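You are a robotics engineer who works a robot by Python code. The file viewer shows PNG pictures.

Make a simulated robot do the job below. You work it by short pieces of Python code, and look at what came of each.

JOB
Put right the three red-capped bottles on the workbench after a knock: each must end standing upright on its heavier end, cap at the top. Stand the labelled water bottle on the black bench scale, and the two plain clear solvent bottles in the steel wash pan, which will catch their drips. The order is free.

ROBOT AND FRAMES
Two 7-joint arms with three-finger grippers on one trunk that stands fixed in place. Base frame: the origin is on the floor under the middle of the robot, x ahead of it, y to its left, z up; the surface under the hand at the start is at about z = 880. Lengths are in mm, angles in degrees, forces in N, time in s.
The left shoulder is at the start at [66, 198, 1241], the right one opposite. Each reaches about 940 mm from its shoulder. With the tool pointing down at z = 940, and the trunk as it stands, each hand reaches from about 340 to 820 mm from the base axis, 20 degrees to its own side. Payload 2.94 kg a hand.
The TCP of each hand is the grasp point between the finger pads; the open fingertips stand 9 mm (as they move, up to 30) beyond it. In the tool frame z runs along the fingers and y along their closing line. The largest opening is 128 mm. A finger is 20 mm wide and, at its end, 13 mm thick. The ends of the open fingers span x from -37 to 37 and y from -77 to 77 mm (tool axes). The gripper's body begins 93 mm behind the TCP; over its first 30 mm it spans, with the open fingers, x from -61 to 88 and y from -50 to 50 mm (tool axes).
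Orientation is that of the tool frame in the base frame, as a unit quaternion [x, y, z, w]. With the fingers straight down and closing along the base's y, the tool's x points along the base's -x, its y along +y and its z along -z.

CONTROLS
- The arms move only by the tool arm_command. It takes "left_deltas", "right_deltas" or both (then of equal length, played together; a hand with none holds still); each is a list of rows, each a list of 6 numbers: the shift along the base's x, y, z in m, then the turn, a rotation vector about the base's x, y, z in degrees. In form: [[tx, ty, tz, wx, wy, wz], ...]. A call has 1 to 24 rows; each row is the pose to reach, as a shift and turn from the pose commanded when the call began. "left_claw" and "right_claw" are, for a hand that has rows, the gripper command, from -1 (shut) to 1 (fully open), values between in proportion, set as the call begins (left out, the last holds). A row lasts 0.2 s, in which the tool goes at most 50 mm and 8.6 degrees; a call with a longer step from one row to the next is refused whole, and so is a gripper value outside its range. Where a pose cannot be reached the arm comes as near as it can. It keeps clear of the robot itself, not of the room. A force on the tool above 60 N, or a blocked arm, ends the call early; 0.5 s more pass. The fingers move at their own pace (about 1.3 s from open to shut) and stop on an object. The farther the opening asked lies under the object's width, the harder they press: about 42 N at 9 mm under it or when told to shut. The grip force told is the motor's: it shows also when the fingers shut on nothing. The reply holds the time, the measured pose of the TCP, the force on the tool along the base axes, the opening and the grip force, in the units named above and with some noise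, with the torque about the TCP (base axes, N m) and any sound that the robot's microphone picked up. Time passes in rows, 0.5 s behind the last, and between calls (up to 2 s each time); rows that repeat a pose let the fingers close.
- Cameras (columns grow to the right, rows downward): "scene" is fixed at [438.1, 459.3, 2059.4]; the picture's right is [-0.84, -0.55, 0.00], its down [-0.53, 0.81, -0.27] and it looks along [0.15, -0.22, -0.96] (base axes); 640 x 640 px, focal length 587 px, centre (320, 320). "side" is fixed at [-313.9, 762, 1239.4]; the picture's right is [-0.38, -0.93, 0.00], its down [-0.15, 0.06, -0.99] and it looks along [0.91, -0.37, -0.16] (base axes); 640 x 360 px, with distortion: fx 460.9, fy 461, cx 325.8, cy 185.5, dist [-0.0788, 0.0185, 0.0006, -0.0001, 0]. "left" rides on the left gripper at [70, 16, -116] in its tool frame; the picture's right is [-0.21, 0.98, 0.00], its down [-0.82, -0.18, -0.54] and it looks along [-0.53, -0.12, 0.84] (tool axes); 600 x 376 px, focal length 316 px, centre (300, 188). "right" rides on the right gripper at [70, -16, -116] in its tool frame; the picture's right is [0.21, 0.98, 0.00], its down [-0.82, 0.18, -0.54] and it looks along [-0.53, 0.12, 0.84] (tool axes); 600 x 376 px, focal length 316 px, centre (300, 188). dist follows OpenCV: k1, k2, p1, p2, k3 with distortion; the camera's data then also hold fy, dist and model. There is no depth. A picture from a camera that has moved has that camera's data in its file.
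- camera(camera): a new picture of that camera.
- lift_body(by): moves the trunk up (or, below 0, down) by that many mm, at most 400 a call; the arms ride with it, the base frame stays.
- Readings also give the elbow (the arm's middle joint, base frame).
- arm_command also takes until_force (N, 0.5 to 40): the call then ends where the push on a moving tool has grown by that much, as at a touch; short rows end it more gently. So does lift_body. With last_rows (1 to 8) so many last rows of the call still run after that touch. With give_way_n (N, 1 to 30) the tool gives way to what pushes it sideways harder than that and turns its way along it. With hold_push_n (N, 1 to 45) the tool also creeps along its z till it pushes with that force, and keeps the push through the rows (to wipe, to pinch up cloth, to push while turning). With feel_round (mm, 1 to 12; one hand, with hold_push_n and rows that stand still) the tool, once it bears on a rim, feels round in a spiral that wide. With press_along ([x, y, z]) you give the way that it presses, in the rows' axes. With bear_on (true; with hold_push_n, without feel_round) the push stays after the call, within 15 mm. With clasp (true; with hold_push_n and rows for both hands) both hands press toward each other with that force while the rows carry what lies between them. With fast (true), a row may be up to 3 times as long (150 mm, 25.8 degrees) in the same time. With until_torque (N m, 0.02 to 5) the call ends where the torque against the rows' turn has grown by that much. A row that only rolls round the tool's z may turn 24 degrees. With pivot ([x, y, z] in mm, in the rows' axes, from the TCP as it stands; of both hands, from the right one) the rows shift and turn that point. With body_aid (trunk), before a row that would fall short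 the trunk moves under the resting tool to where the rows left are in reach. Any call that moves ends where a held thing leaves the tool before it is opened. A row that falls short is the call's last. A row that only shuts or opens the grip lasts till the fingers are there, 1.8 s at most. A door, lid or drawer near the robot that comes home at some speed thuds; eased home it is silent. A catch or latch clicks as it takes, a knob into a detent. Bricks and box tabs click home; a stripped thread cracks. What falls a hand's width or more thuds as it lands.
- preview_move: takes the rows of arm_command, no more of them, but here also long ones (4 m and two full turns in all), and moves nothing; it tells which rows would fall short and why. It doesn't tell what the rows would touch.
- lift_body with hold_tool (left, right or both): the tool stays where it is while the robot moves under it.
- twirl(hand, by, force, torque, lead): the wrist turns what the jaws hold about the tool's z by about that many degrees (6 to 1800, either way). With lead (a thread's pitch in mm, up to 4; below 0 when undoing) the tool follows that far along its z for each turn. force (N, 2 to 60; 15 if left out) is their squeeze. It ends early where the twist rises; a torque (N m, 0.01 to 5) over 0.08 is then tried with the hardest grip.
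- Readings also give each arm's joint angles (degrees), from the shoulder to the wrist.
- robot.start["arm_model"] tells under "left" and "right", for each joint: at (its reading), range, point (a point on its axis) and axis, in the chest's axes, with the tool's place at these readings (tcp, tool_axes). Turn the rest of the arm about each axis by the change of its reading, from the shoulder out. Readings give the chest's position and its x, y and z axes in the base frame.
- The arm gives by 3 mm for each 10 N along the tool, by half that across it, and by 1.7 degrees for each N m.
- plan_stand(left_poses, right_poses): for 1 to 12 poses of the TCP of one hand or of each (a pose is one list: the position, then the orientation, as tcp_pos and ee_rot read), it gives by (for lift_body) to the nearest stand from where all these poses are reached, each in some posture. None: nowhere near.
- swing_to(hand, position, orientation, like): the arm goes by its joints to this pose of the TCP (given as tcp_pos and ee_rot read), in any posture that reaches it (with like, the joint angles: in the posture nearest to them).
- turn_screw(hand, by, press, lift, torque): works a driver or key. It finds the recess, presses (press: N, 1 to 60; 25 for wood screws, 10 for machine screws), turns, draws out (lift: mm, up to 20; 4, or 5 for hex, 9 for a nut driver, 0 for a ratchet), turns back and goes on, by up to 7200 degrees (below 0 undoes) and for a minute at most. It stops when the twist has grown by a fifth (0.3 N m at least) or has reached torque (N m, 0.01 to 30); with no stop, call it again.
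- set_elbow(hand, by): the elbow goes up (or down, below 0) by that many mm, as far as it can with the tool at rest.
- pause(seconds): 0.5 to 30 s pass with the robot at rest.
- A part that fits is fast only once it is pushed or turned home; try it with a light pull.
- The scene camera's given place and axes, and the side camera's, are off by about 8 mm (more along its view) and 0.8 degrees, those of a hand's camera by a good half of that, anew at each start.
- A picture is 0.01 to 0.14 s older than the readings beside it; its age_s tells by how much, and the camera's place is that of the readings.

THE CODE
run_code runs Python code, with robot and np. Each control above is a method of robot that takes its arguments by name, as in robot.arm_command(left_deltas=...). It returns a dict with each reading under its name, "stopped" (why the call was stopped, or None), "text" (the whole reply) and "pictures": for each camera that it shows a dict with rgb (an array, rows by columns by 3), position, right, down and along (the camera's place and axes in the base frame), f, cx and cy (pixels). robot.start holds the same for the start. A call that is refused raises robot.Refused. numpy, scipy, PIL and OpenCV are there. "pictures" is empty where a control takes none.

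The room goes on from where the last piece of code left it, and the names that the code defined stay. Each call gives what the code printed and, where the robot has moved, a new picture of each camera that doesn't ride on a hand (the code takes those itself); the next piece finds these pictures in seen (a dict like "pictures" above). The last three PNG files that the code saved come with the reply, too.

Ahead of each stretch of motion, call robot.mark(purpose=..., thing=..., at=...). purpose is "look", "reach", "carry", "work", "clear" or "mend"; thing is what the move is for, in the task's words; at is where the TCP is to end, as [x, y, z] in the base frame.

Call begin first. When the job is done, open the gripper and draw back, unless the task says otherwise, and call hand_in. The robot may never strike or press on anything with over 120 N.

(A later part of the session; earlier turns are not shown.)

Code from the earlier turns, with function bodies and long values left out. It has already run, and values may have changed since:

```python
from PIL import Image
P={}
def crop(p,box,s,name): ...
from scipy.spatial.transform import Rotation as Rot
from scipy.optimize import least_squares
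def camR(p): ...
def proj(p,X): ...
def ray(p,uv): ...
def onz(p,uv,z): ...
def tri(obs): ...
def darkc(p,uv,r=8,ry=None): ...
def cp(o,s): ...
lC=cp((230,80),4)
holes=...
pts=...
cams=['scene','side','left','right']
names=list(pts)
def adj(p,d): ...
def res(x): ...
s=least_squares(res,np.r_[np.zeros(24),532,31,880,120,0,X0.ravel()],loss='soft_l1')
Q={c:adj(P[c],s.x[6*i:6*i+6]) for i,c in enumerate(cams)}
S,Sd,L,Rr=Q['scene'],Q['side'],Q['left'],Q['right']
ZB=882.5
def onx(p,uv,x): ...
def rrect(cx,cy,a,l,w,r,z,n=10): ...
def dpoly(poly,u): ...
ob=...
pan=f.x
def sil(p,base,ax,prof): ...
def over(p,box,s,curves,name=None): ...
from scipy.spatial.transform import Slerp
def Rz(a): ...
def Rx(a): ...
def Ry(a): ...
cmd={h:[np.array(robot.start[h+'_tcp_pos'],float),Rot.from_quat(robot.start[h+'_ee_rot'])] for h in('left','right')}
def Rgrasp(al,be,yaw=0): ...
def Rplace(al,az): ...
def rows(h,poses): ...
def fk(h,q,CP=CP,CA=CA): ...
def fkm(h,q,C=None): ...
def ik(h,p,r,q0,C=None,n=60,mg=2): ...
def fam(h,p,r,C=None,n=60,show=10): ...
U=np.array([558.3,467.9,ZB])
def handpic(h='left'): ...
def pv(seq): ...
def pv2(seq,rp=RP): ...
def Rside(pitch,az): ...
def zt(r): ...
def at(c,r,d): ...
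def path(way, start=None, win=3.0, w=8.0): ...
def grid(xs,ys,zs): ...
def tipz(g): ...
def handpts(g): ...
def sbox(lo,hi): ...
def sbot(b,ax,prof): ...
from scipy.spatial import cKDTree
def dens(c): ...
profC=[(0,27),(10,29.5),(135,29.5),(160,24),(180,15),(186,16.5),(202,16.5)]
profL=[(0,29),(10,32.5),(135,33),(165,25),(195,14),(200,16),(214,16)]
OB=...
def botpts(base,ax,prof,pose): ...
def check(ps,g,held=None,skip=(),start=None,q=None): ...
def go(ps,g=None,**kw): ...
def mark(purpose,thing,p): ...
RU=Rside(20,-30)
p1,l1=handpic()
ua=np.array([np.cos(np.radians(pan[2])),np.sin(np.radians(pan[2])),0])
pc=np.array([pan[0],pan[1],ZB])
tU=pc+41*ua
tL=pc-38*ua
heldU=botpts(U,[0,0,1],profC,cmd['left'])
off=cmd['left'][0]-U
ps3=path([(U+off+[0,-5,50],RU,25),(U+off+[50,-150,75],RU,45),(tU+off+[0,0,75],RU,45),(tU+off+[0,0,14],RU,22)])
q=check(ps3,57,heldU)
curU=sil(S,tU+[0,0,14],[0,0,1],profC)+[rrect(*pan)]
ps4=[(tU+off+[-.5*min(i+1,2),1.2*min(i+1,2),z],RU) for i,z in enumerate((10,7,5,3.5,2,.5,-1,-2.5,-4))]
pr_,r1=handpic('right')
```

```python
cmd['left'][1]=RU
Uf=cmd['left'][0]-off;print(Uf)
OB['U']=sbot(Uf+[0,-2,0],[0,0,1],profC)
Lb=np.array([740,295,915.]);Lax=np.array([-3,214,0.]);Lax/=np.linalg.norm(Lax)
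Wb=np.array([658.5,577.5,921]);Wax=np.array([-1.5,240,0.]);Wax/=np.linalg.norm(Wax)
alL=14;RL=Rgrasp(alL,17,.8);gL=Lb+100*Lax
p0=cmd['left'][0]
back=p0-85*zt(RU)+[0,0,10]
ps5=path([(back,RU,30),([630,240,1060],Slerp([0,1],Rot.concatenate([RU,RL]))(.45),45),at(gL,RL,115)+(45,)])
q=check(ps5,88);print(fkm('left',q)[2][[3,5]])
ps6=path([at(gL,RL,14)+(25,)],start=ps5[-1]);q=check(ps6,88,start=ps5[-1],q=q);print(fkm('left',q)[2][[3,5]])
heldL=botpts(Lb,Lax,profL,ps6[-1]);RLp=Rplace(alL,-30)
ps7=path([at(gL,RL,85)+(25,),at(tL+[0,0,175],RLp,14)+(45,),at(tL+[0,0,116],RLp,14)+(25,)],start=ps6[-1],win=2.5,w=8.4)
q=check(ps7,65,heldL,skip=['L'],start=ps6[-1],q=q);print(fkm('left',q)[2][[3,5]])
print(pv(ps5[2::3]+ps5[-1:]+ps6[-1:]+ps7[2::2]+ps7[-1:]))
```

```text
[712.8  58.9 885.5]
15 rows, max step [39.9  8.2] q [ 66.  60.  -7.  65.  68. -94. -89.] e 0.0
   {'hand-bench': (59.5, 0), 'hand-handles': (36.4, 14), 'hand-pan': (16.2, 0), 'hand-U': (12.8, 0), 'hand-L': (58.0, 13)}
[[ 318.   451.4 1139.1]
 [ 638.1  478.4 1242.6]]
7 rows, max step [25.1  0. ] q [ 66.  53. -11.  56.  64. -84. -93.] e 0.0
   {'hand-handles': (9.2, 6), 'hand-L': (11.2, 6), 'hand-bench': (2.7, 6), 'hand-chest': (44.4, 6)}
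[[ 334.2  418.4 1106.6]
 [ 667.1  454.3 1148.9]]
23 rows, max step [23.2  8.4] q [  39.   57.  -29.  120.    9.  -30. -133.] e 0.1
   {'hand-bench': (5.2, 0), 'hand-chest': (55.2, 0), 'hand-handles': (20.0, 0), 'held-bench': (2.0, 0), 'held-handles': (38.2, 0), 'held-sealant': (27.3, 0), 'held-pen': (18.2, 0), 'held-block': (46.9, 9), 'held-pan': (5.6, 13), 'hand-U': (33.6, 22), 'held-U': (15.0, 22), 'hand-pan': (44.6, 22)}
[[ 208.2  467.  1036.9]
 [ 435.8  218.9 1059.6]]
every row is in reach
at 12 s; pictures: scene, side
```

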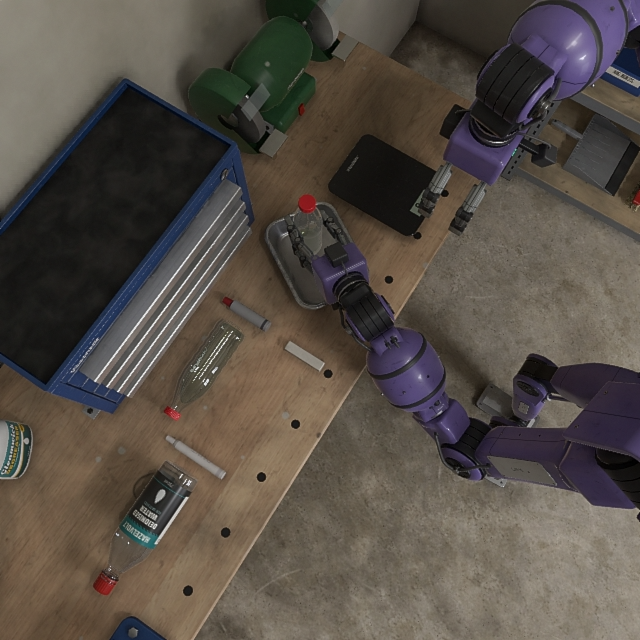

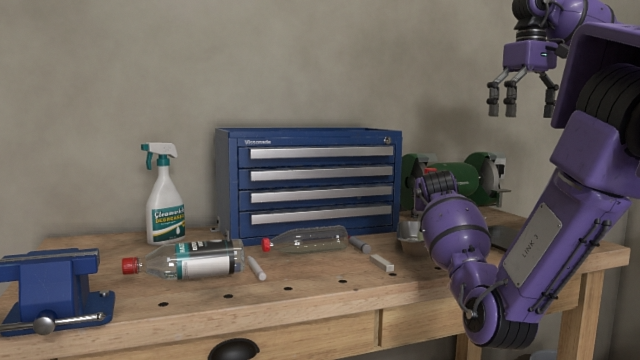

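```python
alL=12;RL=Rgrasp(alL,16,.8)
ps5=path([(back,RU,30),([630,240,1060],Slerp([0,1],Rot.concatenate([RU,RL]))(.45),45),at(gL,RL,110)+(45,)])
check(ps5,86)
mark('clear','clear solvent bottle in the wash pan',p0)
r=go([(p0,RU)],86)
assert r['left_finger_gap']>80
mark('reach','lying clear solvent bottle',at(gL,RL,14)[0])
r=go(ps5)
p3,l3=handpic()
curL=sil(S,Lb,Lax,profL)
over(l3,(0,0,600,376),3,curL,'a.png');over(l3,(0,0,600,376),3,[],'b.png');
sd=dict(Sd);sd['rgb']=robot.camera(camera='side')['pictures']['side']['rgb']
over(sd,(220,140,480,300),5,curL,'c.png');
```

```text
16 rows, max step [36.7  7.8] q [ 67.  59.  -8.  65.  66. -94. -87.] e 0.2
   {'hand-bench': (59.4, 0), 'hand-handles': (34.8, 15), 'hand-pan': (16.2, 0), 'hand-U': (11.8, 0), 'hand-L': (54.3, 14)}
t: 12.6
left_tcp_pos: [702.1, 65.1, 989.8]
left_ee_rot: [0.213, 0.791, -0.148, 0.554]
left_force: [-0.1, -0.1, -0.2]
left_mean force: [0.02, 0.22, 0.13]
left_ft_torque: [-0.02, 0.02, 0.0]
left_finger_gap: 85.7
left_grip_force: 0.1
left_joint angles: [42.0, 13.7, 0.8, 107.1, 31.1, -55.5, -14.6]
left_elbow: [223.2, 246.5, 912.3]
left joints allow a turn about the tool's z of: [280.0, -100.0]
chest position: [40.3, -0.4, 1250.8]
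t: 16.3
left_tcp_pos: [708.1, 417.3, 1019.6]
left_ee_rot: [0.703, 0.69, 0.024, 0.169]
left_force: [-0.3, 0.0, 0.0]
left_ft_torque: [-0.01, 0.01, 0.02]
left_finger_gap: 85.7
left_grip_force: 0.0
left_joint angles: [67.5, 59.5, -8.4, 64.7, 66.2, -94.8, -87.4]
left_elbow: [324.6, 448.0, 1140.4]
left joints allow a turn about the tool's z of: [80.0, -300.0]
chest position: [41.8, 0.8, 1250.9]
at 16 s; pictures: scene, side, a.png, b.png, c.png
```

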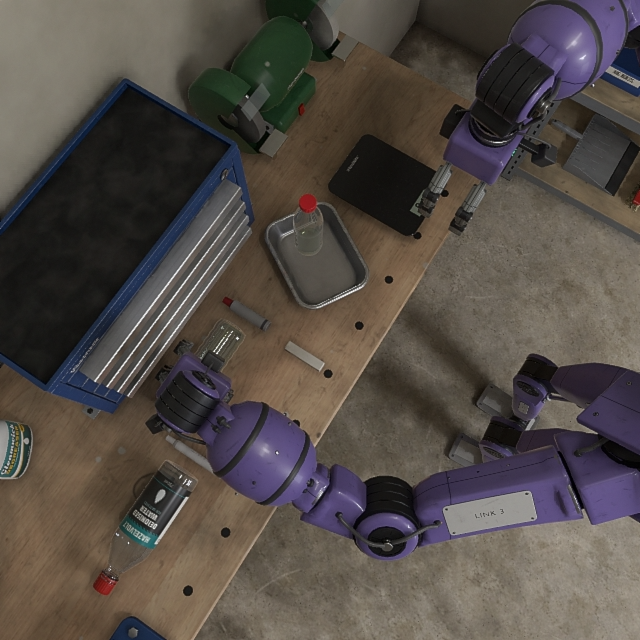

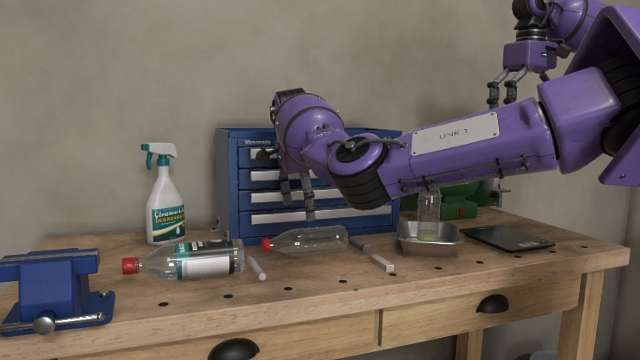

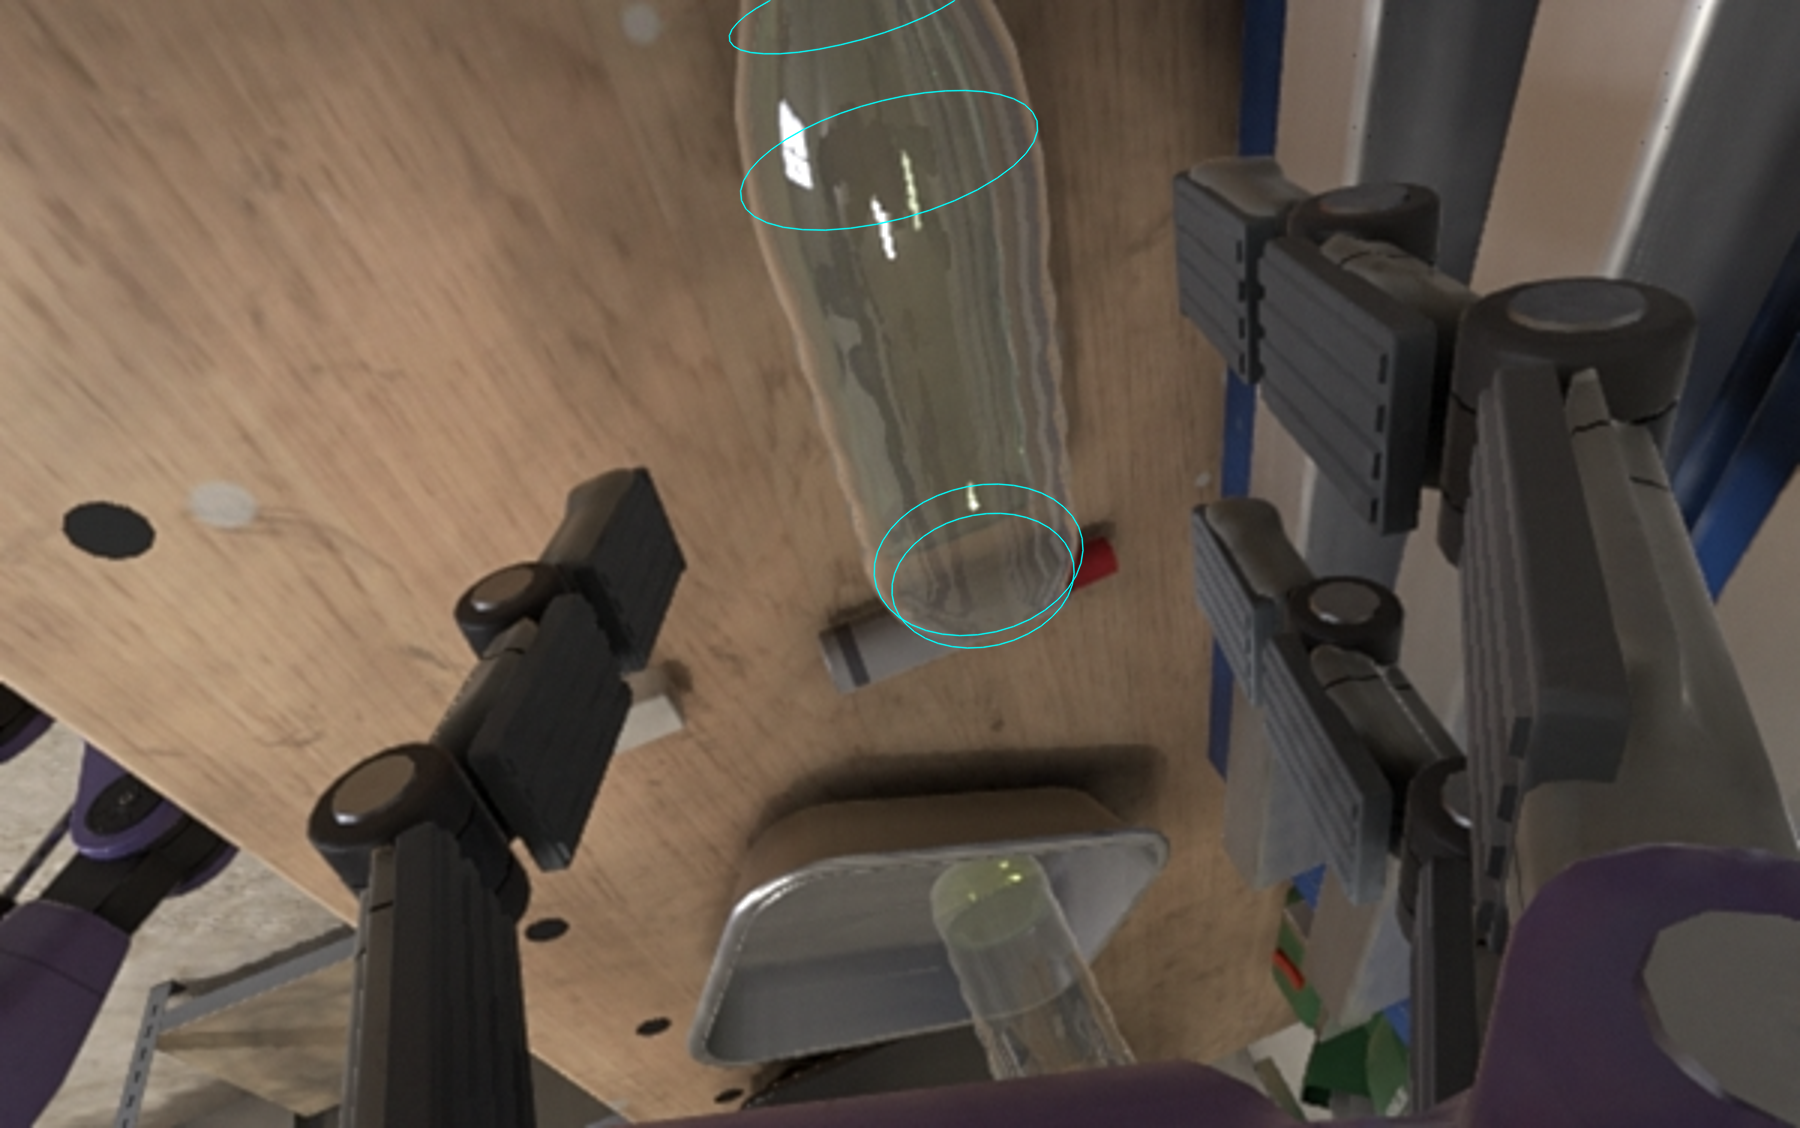

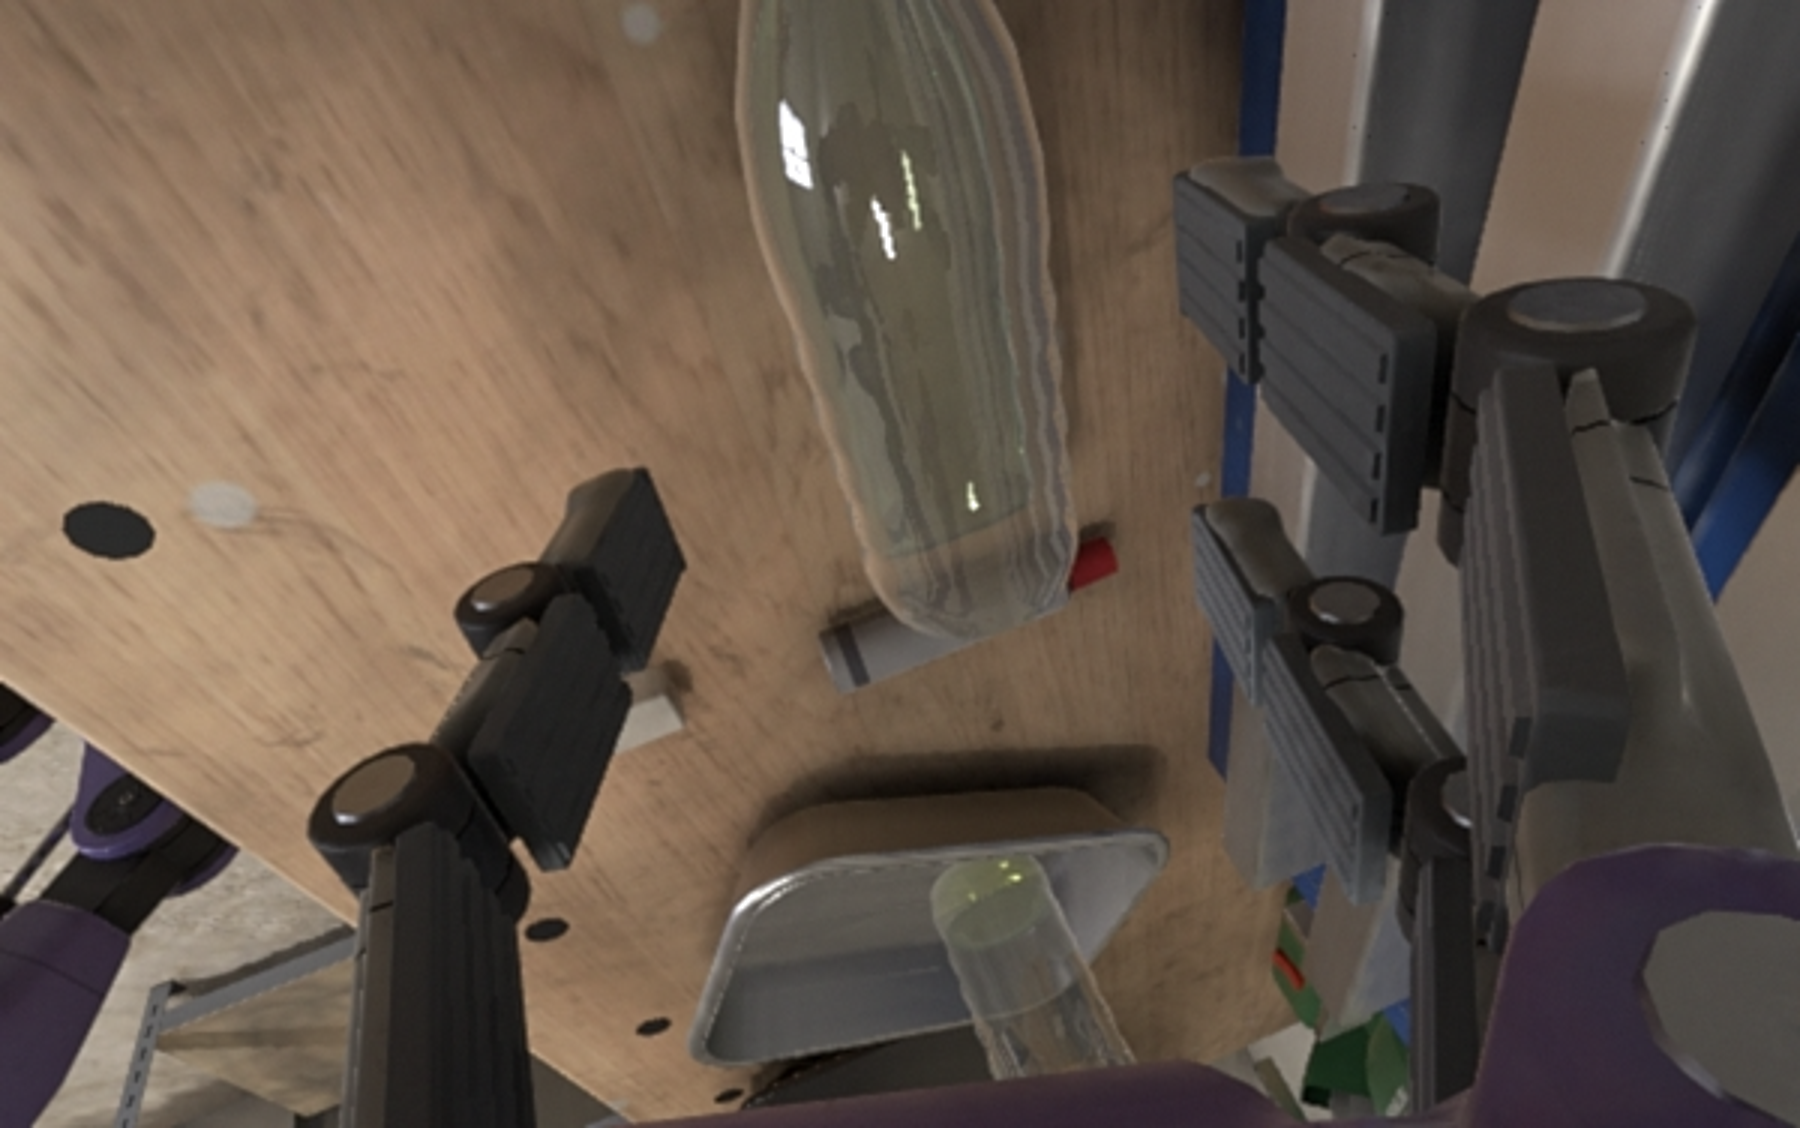

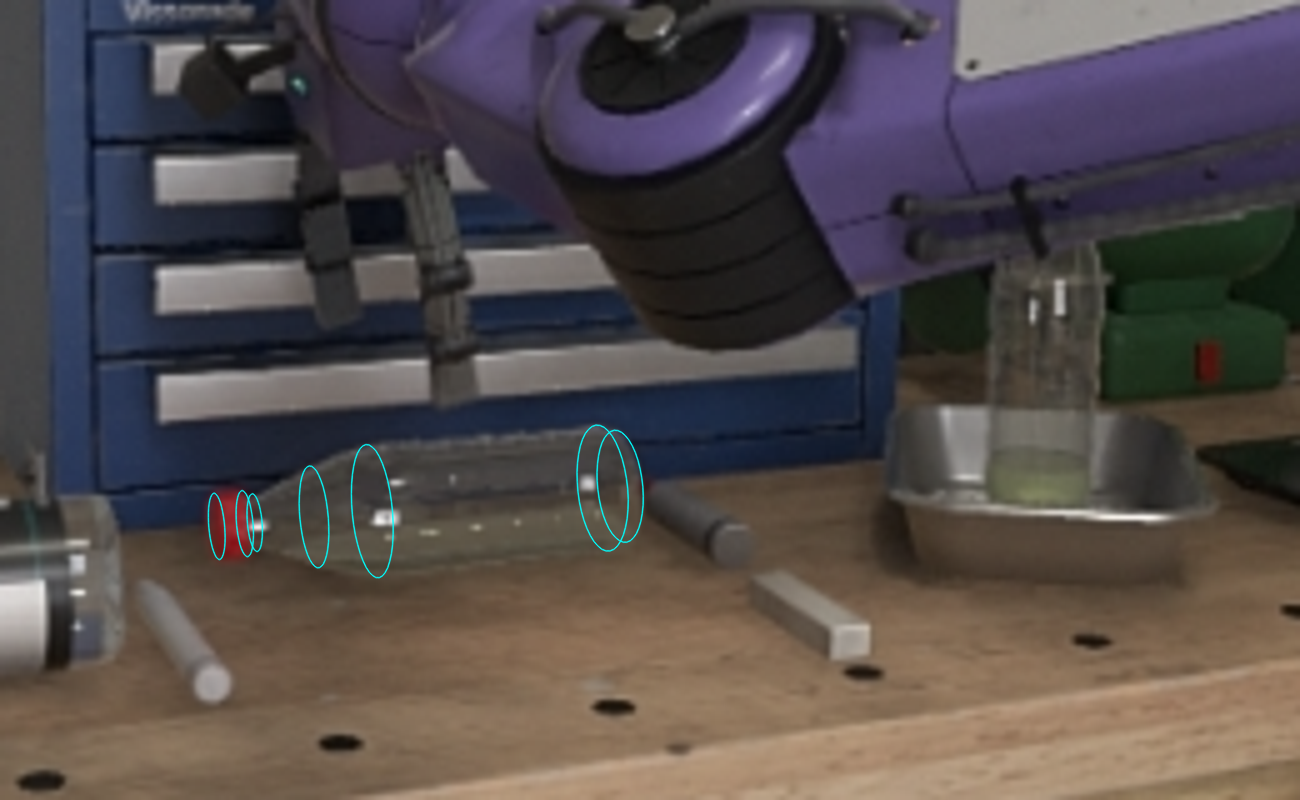

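```python
t3=cp((0,0),3)
P['l1']=p1;P['l3']=p3
holes['l1']={2:t3(292,106),1:t3(158,205),0:t3(68,271)}
holes['l3']={3:t3(108.5,530.5),0:t3(546,929),-1:t3(653,1026),-2:t3(730,1095)}
for n,c,u in [('lock','l1',(781,605)),('switch','l1',(506,338)),('boxTR','l1',(746,634)),('capL','l1',(1233,45)),('spot','l3',(222,504)),('spot2','l3',(641,22)),('tip','l3',(1094,562)),('switch','l3',(1289,969))]: pts[n][c]=t3(*u)
def mount(p,d,h,j=None):
    q0=adj(P[h],d);A0=camR(P[h]);A=camR(p);q=dict(p)
    q['position']=p['position']+A.T@(A0@d[:3]);q['right'],q['down'],q['along']=camR(q0)@A0.T@A
    return q if j is None else adj(q,j)
def bundle(extra):
    nX=len(names)*3
    def build(x):
        Qn={c:adj(P[c],x[6*i:6*i+6]) for i,c in enumerate(cams)}
        for i,c in enumerate(['left']+extra): Qn[c]=mount(P[c],x[12:18],'left',x[29+nX+6*i:35+nX+6*i])
        return Qn
    def res(x):
        r=[];Qn=build(x)
        for i,c in enumerate(cams):
            d=x[6*i:6*i+6];k=1 if i<2 else .55;r+=list(d[:3]/(5.5*k))+list(d[3:]/(.5*k))
        r+=list((x[29+nX:].reshape(-1,6)/[.4,.4,.4,.1,.1,.1]).ravel())
        hx,hy,hz,sp,sk=x[24:29];r+=[(hz-880)/4,(sp-120)/1,sk/.3]
        for c in Qn:
            ks=list(holes[c]);r+=list(((proj(Qn[c],[[hx+sk*k,hy+sp*k,hz] for k in ks])-[holes[c][k] for k in ks])/.3).ravel())
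        for n,Xi in zip(names,x[29:29+nX].reshape(-1,3)):
            for c,uv in pts[n].items(): r+=list((proj(Qn[c],Xi)[0]-uv)/.6)
            if n in('spot','spot2','boxBL'): r.append((Xi[2]-hz)/.5)
        return np.array(r)
    s2=least_squares(res,np.r_[s.x,np.zeros(6+6*len(extra))],loss='soft_l1')
    print(s2.cost,len(s2.fun),np.round(s2.x[:24].reshape(4,6),2).tolist(),s2.x[24:29],'sd',np.sqrt(np.diag(np.linalg.inv(s2.jac.T@s2.jac)))[24:29])
    print({n:X for n,X in zip(names,s2.x[29:29+nX].reshape(-1,3))})
    return build(s2.x),s2
Q2,s2=bundle(['l1','l3'])
def edgefit(obs,x0):
    # silhouette rays tangent to a cylinder along y
    def f(x):
        b=np.array([x[0],400,x[1]]);a=np.array([x[2]/100,1,x[3]/100]);a/=np.linalg.norm(a);o=[]
        for p,u,k in obs:
            n=np.cross(ray(p,u),a);o.append(abs((p['position']-b)@n)/np.linalg.norm(n)-x[4+k])
        return o
    return least_squares(f,x0)
c5=cp((220,140),5)
f=edgefit([(Q2['l3'],t3(745,190),0),(Q2['l3'],t3(1040,140),0),(Q2['l3'],t3(864,560),1),(Q2['l3'],t3(1077,540),1),(Q2['left'],lC(610,524),0),(Q2['left'],lC(635,672),0),(Q2['left'],lC(325,572),1),(Q2['left'],lC(345,717),1),(Q2['side'],c5(368,444),0),(Q2['side'],c5(378,575),0),(Q2['side'],c5(597,428),1),(Q2['side'],c5(605,550),1)],[738,914,0,0,33,32])
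print(f.x,f.fun)
```

```text
405.67944648463487 232 [[-5.29, -11.72, -7.14, -0.28, 0.35, -0.47], [-5.57, -12.11, -10.86, -0.71, -0.16, 0.59], [-7.28, -16.48, -6.22, -0.29, -1.12, 0.09], [-5.26, -11.66, -11.3, -0.05, -0.25, -0.23]] [525.5  13.9 878.3 120.    0.2] sd [1.8 1.4 1.6 0.6 0.3]
{'capU': array([ 555.1,  453. , 1079.7]), 'switch': array([ 892.9, -214.8,  914.2]), 'bolt': array([882.3, 571.8, 882.6]), 'spot': array([551.5, 369.4, 878.9]), 'spot2': array([690.8, 450.1, 878.2]), 'logo': array([ 730.3, -168.8,  897.3]), 'capL': array([734.6, 486.8, 910.3]), 'tip': array([787.4, 239.1, 887.6]), 'boxTL': array([ 841.5,  551.3, 1179.9]), 'boxTR': array([ 842.5,   55. , 1179.6]), 'boxBL': array([842.2, 552.1, 878.4]), 'lock': array([ 836.9,  104.4, 1154.1]), 'blk1': array([627. , 259.3, 893.2]), 'blk2': array([626.3, 241.6, 893.8]), 'blk3': array([542.1, 262.1, 895.1]), 'blk4': array([541.6, 243.3, 895.1]), 'disp': array([ 565.6, -138.6,  899.6]), 'capW': array([654.3, 794.3, 918.2])}
[733.1 912.2  -5.7   3.2  31.7  32.3] [ 0.1  0.1 -0.   3.2 -0.6 -0.8  1.8 -3.3  0.7  0.5  0.3 -2. ]
at 16 s; pictures: none, as the robot has not moved
```

```python
for k,u in holes['l3'].items(): print('l3',k,onz(l3,u,ZB))
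for k,u in holes['l1'].items(): print('l1',k,onz(l1,u,ZB))
for n,Xi in zip(names,s.x[29:].reshape(-1,3)):
    for c,cam in(('l1',l1),('l3',l3)):
        if c in pts[n]: print(n,c,proj(cam,Xi)[0]-pts[n][c])
print(onz(l3,t3(641,22),ZB),onz(l3,t3(222,504),ZB),onz(l3,t3(1204,480),ZB),onz(L,lC(284,760),ZB))
```

```text
l3 3 [529.3 390.6 882.5]
l3 0 [531.6 154.4 882.5]
l3 -1 [532.9  38.2 882.5]
l3 -2 [534.6 -77.8 882.5]
l1 2 [525.1 277.  882.5]
l1 1 [524.4 159.9 882.5]
l1 0 [523.4  46.1 882.5]
switch l1 [0.6 2.5]
switch l3 [1.4 4.4]
spot l3 [0.6 2.8]
spot2 l3 [-0.7  4.7]
capL l1 [-0.1  2.1]
tip l3 [-0.3 -0.1]
boxTR l1 [0.5 3.3]
lock l1 [0.4 3.4]
[698.7 460.9 882.5] [555.8 387.2 882.5] [838.1 266.  882.5] [835.7 263.  882.5]
at 16 s; pictures: none, as the robot has not moved
```

```python
holes['l3']={3:t3(108.5,530.5),1:t3(546,929),0:t3(653,1026),-1:t3(730,1095)}
Q2,s2=bundle(['l1','l3'])
f=edgefit([(Q2['l3'],t3(745,190),0),(Q2['l3'],t3(1040,140),0),(Q2['l3'],t3(864,560),1),(Q2['l3'],t3(1077,540),1),(Q2['left'],lC(610,524),0),(Q2['left'],lC(635,672),0),(Q2['left'],lC(325,572),1),(Q2['left'],lC(345,717),1),(Q2['side'],c5(368,444),0),(Q2['side'],c5(378,575),0),(Q2['side'],c5(597,428),1),(Q2['side'],c5(605,550),1)],[738,914,0,0,33,32])
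print(f.x,f.fun)
```

```text
26.183746688466172 232 [[0.6, 1.8, -0.18, -0.2, 0.43, -0.33], [-2.3, 1.94, -1.89, -0.68, 0.14, 0.73], [-0.01, -2.84, 0.01, -0.06, -0.55, -0.01], [0.64, 1.68, -6.59, 0.0, -0.19, -0.1]] [531.   28.2 881.7 120.3  -0. ] sd [1.  1.  1.1 0.3 0.2]
{'capU': array([ 560.1,  468.4, 1083.7]), 'switch': array([ 902.7, -202.6,  910.9]), 'bolt': array([888.2, 588.5, 884.5]), 'spot': array([557.1, 385.5, 881.8]), 'spot2': array([700.1, 459.2, 881.7]), 'logo': array([ 737.1, -154.7,  899.6]), 'capL': array([739.1, 502.4, 914.7]), 'tip': array([789.5, 254.1, 892.5]), 'boxTL': array([ 847.8,  567.6, 1182.6]), 'boxTR': array([ 850.5,   68.9, 1181. ]), 'boxBL': array([847. , 568.2, 881.9]), 'lock': array([ 844.5,  118.5, 1155.8]), 'blk1': array([632.4, 274.4, 896.1]), 'blk2': array([631.8, 256.6, 896.7]), 'blk3': array([547.3, 277. , 898.5]), 'blk4': array([546.8, 258.1, 898.5]), 'disp': array([ 571.6, -124.6,  902.7]), 'capW': array([658.7, 811.2, 921.3])}
[740.  913.9   0.    0.4  32.   31.7] [-0.1  0.9  0.5  1.1 -0.  -1.6  0.1 -0.9  0.8  0.  -0.2 -0.6]
at 16 s; pictures: none, as the robot has not moved
```

```python
S,Sd,Rr=Q2['scene'],Q2['side'],Q2['right'];Q['right']=Rr;Q['left']=adj(P['left'],s2.x[12:18])
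ZB=881.7
ob=[(S,u) for _,u in ob[:12]]+[(Rr,u) for _,u in ob[12:23]]+[(Sd,u) for _,u in ob[23:]]
pan=least_squares(lambda x:[dpoly(proj(p,rrect(*x)),u) for p,u in ob],pan).x;print(pan)
panT=cKDTree(np.vstack([dens(rrect(pan[0],pan[1],pan[2],l,w_,r_,z)) for l,w_,r_,z in[(214,162,36,926),(203,151,30,926),(192,141,28,910),(180,130,26,893)]]))
Lb=np.array([740.4,296,913.8]);Lax=np.array([-1.2,207,0.5]);Lax/=np.linalg.norm(Lax)
profL=[(0,29),(10,32),(135,32),(165,25),(195,14),(200,16),(213,16)]
OB['bench']=sbox([478,-460,700],[1150,1100,ZB]);OB['handles']=sbox([808,116,940],[845,522,1142]);OB['L']=sbot(Lb,Lax,profL)
RL=Rgrasp(alL,16,.3);gL=Lb+100*Lax
ps6=path([at(gL,RL,40)+(28,),at(gL,RL,15)+(14,)]);q=check(ps6,86);check(ps6[-1:],64,start=ps6[-1],q=q)
r=go(ps6)
assert not r['stopped'] and np.linalg.norm(r['left_force'])<4
r=go([ps6[-1]],52)
p4,l4=handpic()
over(l4,(0,0,600,376),2,sil(S,Lb,Lax,profL[:3]),'a.png');
sd=dict(Sd);sd['rgb']=robot.camera(camera='side')['pictures']['side']['rgb']
over(sd,(220,140,480,300),5,sil(S,Lb,Lax,profL),'c.png');
```

```text
[681.7  78.2 -30.5 214.3 162.6  35.8 924.9]
7 rows, max step [24.   0.2] q [ 67.  53. -12.  56.  62. -85. -92.] e 0.0
   {'hand-handles': (10.6, 6), 'hand-L': (11.0, 4), 'hand-bench': (4.4, 6), 'hand-chest': (44.4, 6)}
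1 rows, max step [0 0] q [ 67.  53. -12.  56.  62. -85. -92.] e 0.0
   {'hand-bench': (4.5, 0), 'hand-chest': (54.1, 0), 'hand-handles': (20.4, 0), 'hand-L': (0.6, 0)}
t: 18.2
left_tcp_pos: [736.3, 397.8, 928.0]
left_ee_rot: [0.706, 0.687, 0.026, 0.169]
left_force: [-0.3, 0.4, 0.3]
left_ft_torque: [0.07, 0.01, 0.03]
left_finger_gap: 85.7
left_grip_force: 0.1
left_joint angles: [67.3, 52.5, -12.0, 55.5, 62.0, -85.0, -92.3]
left_elbow: [336.6, 413.6, 1111.2]
left joints allow a turn about the tool's z of: [80.0, -310.0]
chest position: [41.6, 0.9, 1251.0]
t: 19.1
left_tcp_pos: [736.3, 397.8, 928.4]
left_ee_rot: [0.706, 0.688, 0.026, 0.169]
left_force: [0.0, 0.5, 1.4]
left_mean force: [-0.1, 0.19, 0.23]
left_ft_torque: [0.08, -0.01, -0.02]
left_finger_gap: 59.4
left_grip_force: 30.5
left_joint angles: [67.4, 52.5, -12.0, 55.5, 62.0, -85.1, -92.3]
left_elbow: [339.2, 415.8, 1107.3]
left joints allow a turn about the tool's z of: [80.0, -310.0]
chest position: [41.6, 0.9, 1250.9]
at 19 s; pictures: scene, side, a.png, c.png
```

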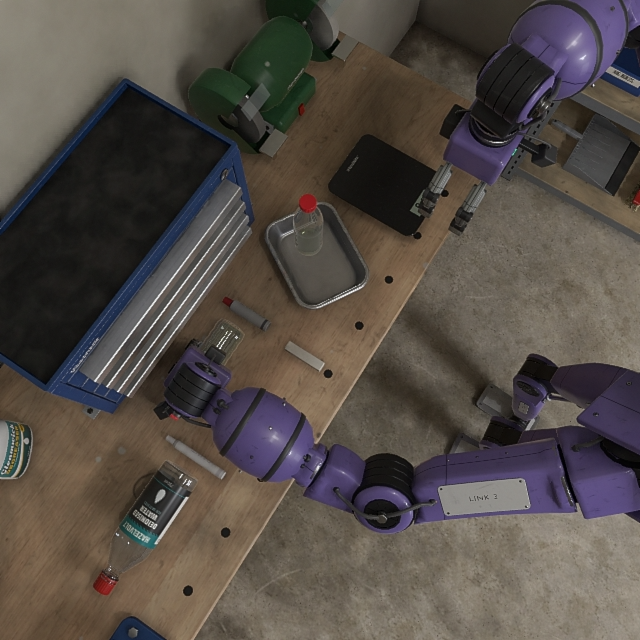

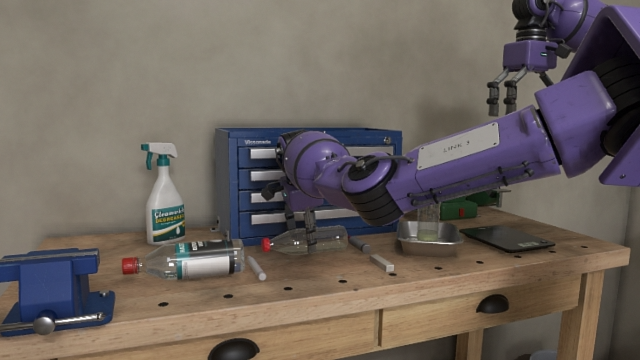

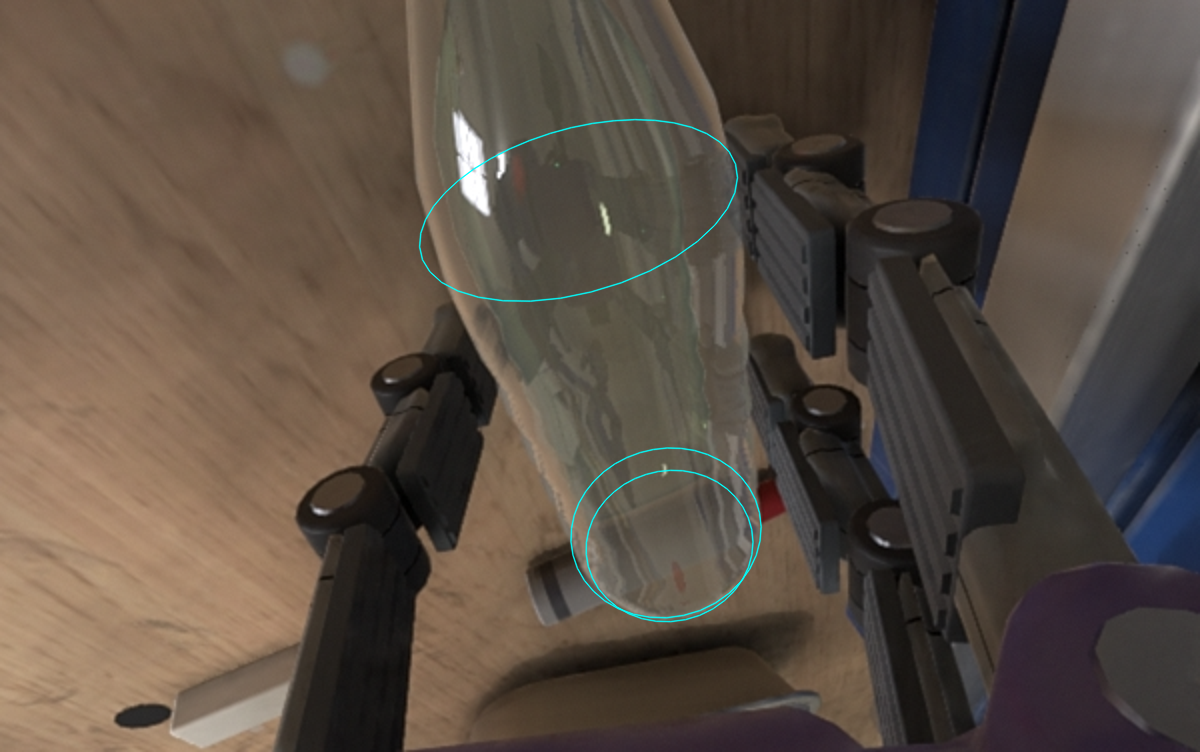

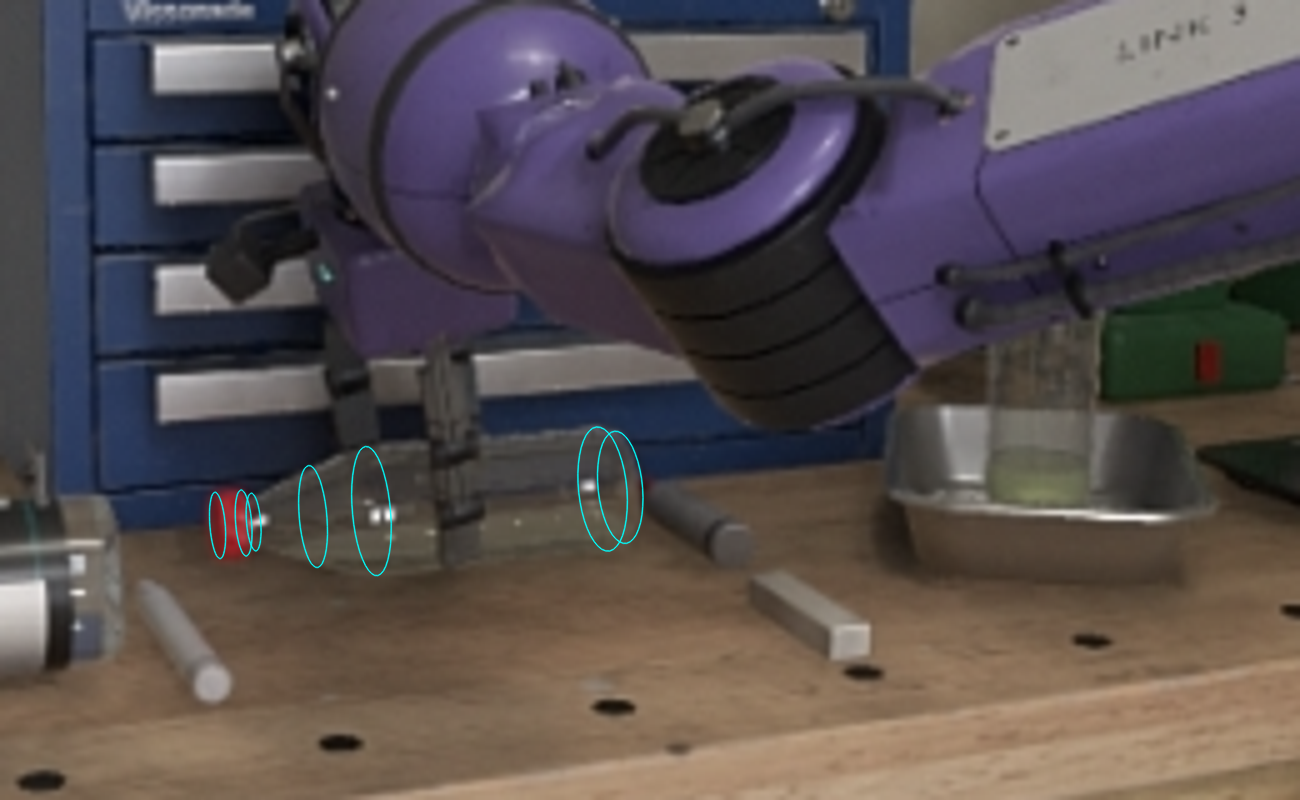

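```python
meas=lambda r:(np.array(r['left_tcp_pos'],float),Rot.from_quat(r['left_ee_rot']))
Lb2=np.array([737.6,296,913.8]);Lax2=np.array([.021,1,0.003]);Lax2/=np.linalg.norm(Lax2)
over(l4,(0,0,600,376),2,sil(S,Lb2,Lax2,[(0,29),(10,31.5),(60,30.5),(100,30),(135,31.5),(150,29)]),'a.png')
m=meas(r);bT=m[1].inv().apply(Lb2-m[0]);aT=m[1].inv().apply(Lax2);heldL=botpts(Lb2,Lax2,profL,m)
def upright(Rn,aT):
    a=Rn.apply(aT);v=np.cross(a,[0,0,1]);return Rot.from_rotvec(v/np.linalg.norm(v)*np.arcsin(np.linalg.norm(v)))*Rn
def redc(p,box):
    a=np.asarray(p['rgb']).astype(float)[box[1]:box[3],box[0]:box[2]];k=(a[...,0]>90)&(a[...,0]>2.2*a[...,1]);yy,xx=np.nonzero(k);return np.array([xx.mean()+box[0]+.5,yy.mean()+box[1]+.5])
def pic(c):
    q=dict(Q2[c]);q['rgb']=robot.camera(camera=c)['pictures'][c]['rgb'];return q
def capat(cs,X,w=16):
    o=[]
    for p in cs:
        u=proj(p,X)[0].astype(int);k=int(w*p['f']/np.linalg.norm(X-p['position'])*2);o.append((p,redc(p,(max(0,u[0]-k),max(0,u[1]-k),u[0]+k,u[1]+k))))
    return tri(o)
cU=capat([pic('scene'),handpic('right')[1]],Uf+[0,0,193]);print('U cap',cU)
Uf=np.r_[cU[0][:2],ZB+3];OB['U']=sbot(Uf,[0,0,1],profC);OB.pop('L',None)
pc=np.array([pan[0],pan[1],ZB+3]);print('U along pan',(Uf-pc)@ua)
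tL=pc-41*ua
RLp=upright(Rplace(alL,-30),aT)
def put(base,Rn): return (np.array(base,float)-Rn.apply(bT),Rn)
sl=Slerp([0,1],Rot.concatenate([RL,RLp]))
ps7=path([at(gL,RL,70)+(25,),([690,340,1050],sl(.35),45),put(tL-12*ua+[0,0,78],RLp)+(45,),put(tL+[0,0,52],RLp)+(25,)],win=2.5,w=8.4)
q=check(ps7,60,heldL);print(pv(ps7))
```

```text
U cap (array([ 715.5,   55.6, 1081.5]), [array([0.1, 0.3]), array([-0.3,  0.3])])
U along pan 40.62350535309062
21 rows, max step [24.2  8.4] q [  39.   57.  -26.  123.   11.  -31. -132.] e 0.1
   {'hand-bench': (7.3, 0), 'hand-chest': (56.7, 0), 'hand-handles': (22.9, 0), 'held-bench': (2.7, 0), 'held-handles': (40.8, 0), 'held-sealant': (29.3, 0), 'held-pen': (17.2, 0), 'held-pan': (24.8, 14), 'held-U': (20.2, 20), 'hand-U': (45.5, 20)}
every row is in reach
at 19 s; pictures: scene, side, a.png
```

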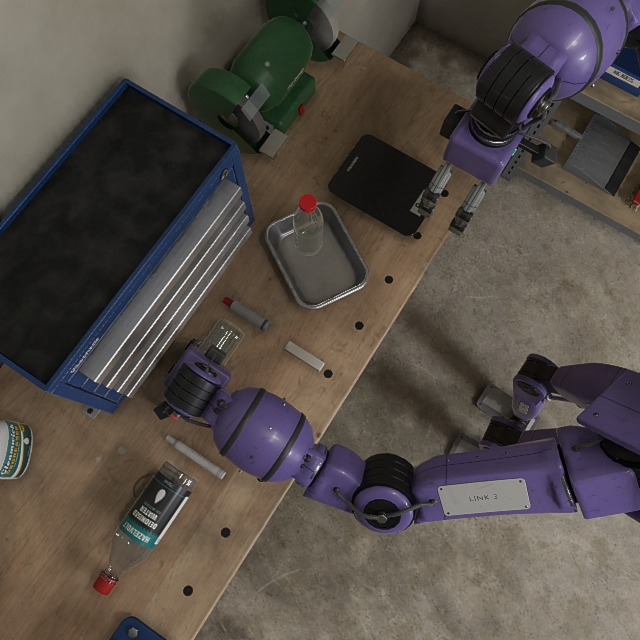

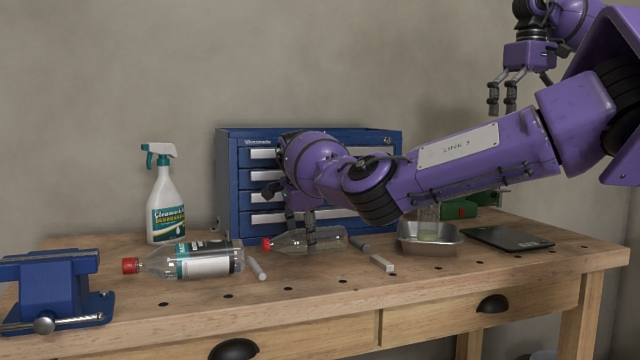

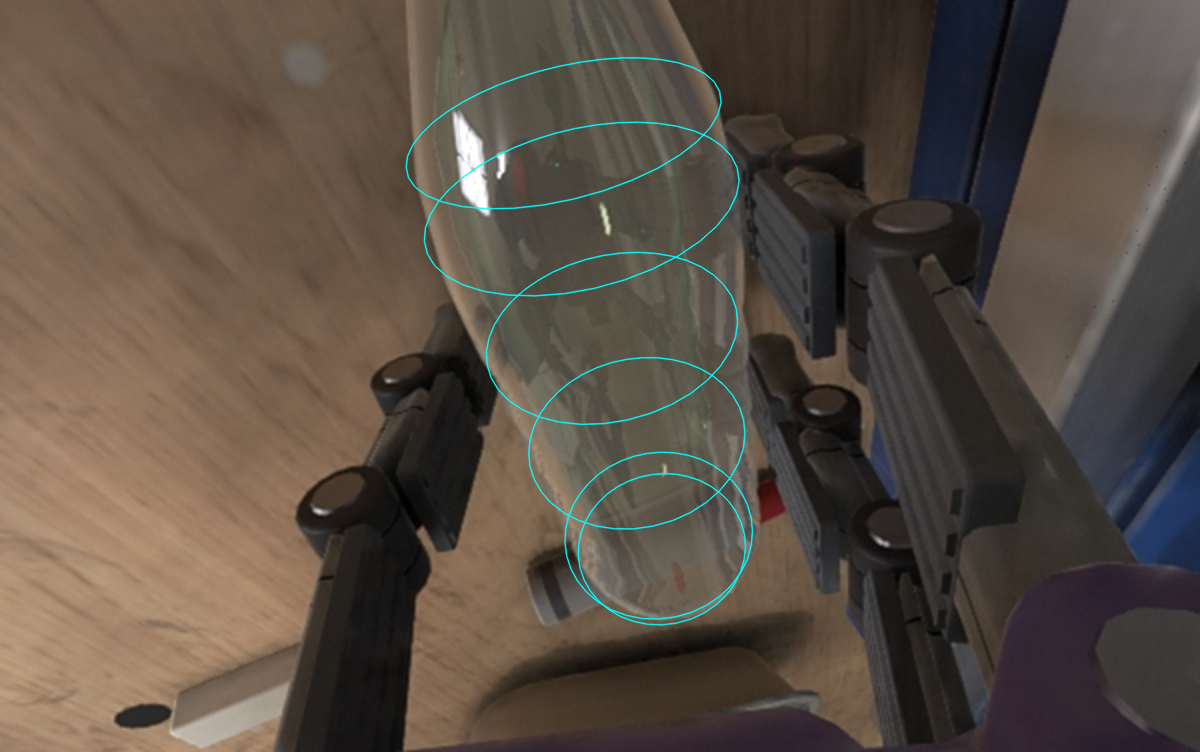

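```python
mark('carry','lying clear solvent bottle, upright into the steel wash pan',put(tL,RLp)[0])
r=go(ps7)
m=meas(r);b_=m[0]+m[1].apply(bT);a_=m[1].apply(aT)
cs=[pic('scene'),pic('side'),handpic('right')[1],handpic('left')[1]]
cv=sil(S,b_,a_,profL)
print(b_,np.round(a_,3).tolist(),b_+206.5*a_)
A=over(cs[0],(270,190,400,320),6,cv);B=over(cs[1],(350,130,480,260),6,cv);Image.fromarray(np.hstack([A,B])).save('a.png')
over(cs[2],(260,100,540,350),4,cv,'b.png');over(cs[3],(0,0,600,376),2,sil(S,b_,a_,[(0,29),(10,31.5),(60,30.5),(100,30),(135,31.5),(150,29)]),'c.png');
```

```text
t: 23.8
left_tcp_pos: [633.6, 106.6, 1038.8]
left_ee_rot: [0.749, -0.193, 0.609, 0.174]
left_force: [-0.5, -0.4, -1.4]
left_ft_torque: [-0.02, 0.04, -0.01]
left_finger_gap: 59.4
left_grip_force: 29.9
left_joint angles: [39.0, 57.7, -25.6, 122.7, 11.8, -30.8, -131.9]
left_elbow: [208.1, 472.9, 1040.8]
left joints allow a turn about the tool's z of: [110.0, -240.0]
chest position: [41.2, -0.2, 1250.8]
[646.8  99.5 937. ] [-0.001, 0.003, 1.0] [ 646.5  100.1 1143.5]
at 24 s; pictures: scene, side, a.png, b.png, c.png
```

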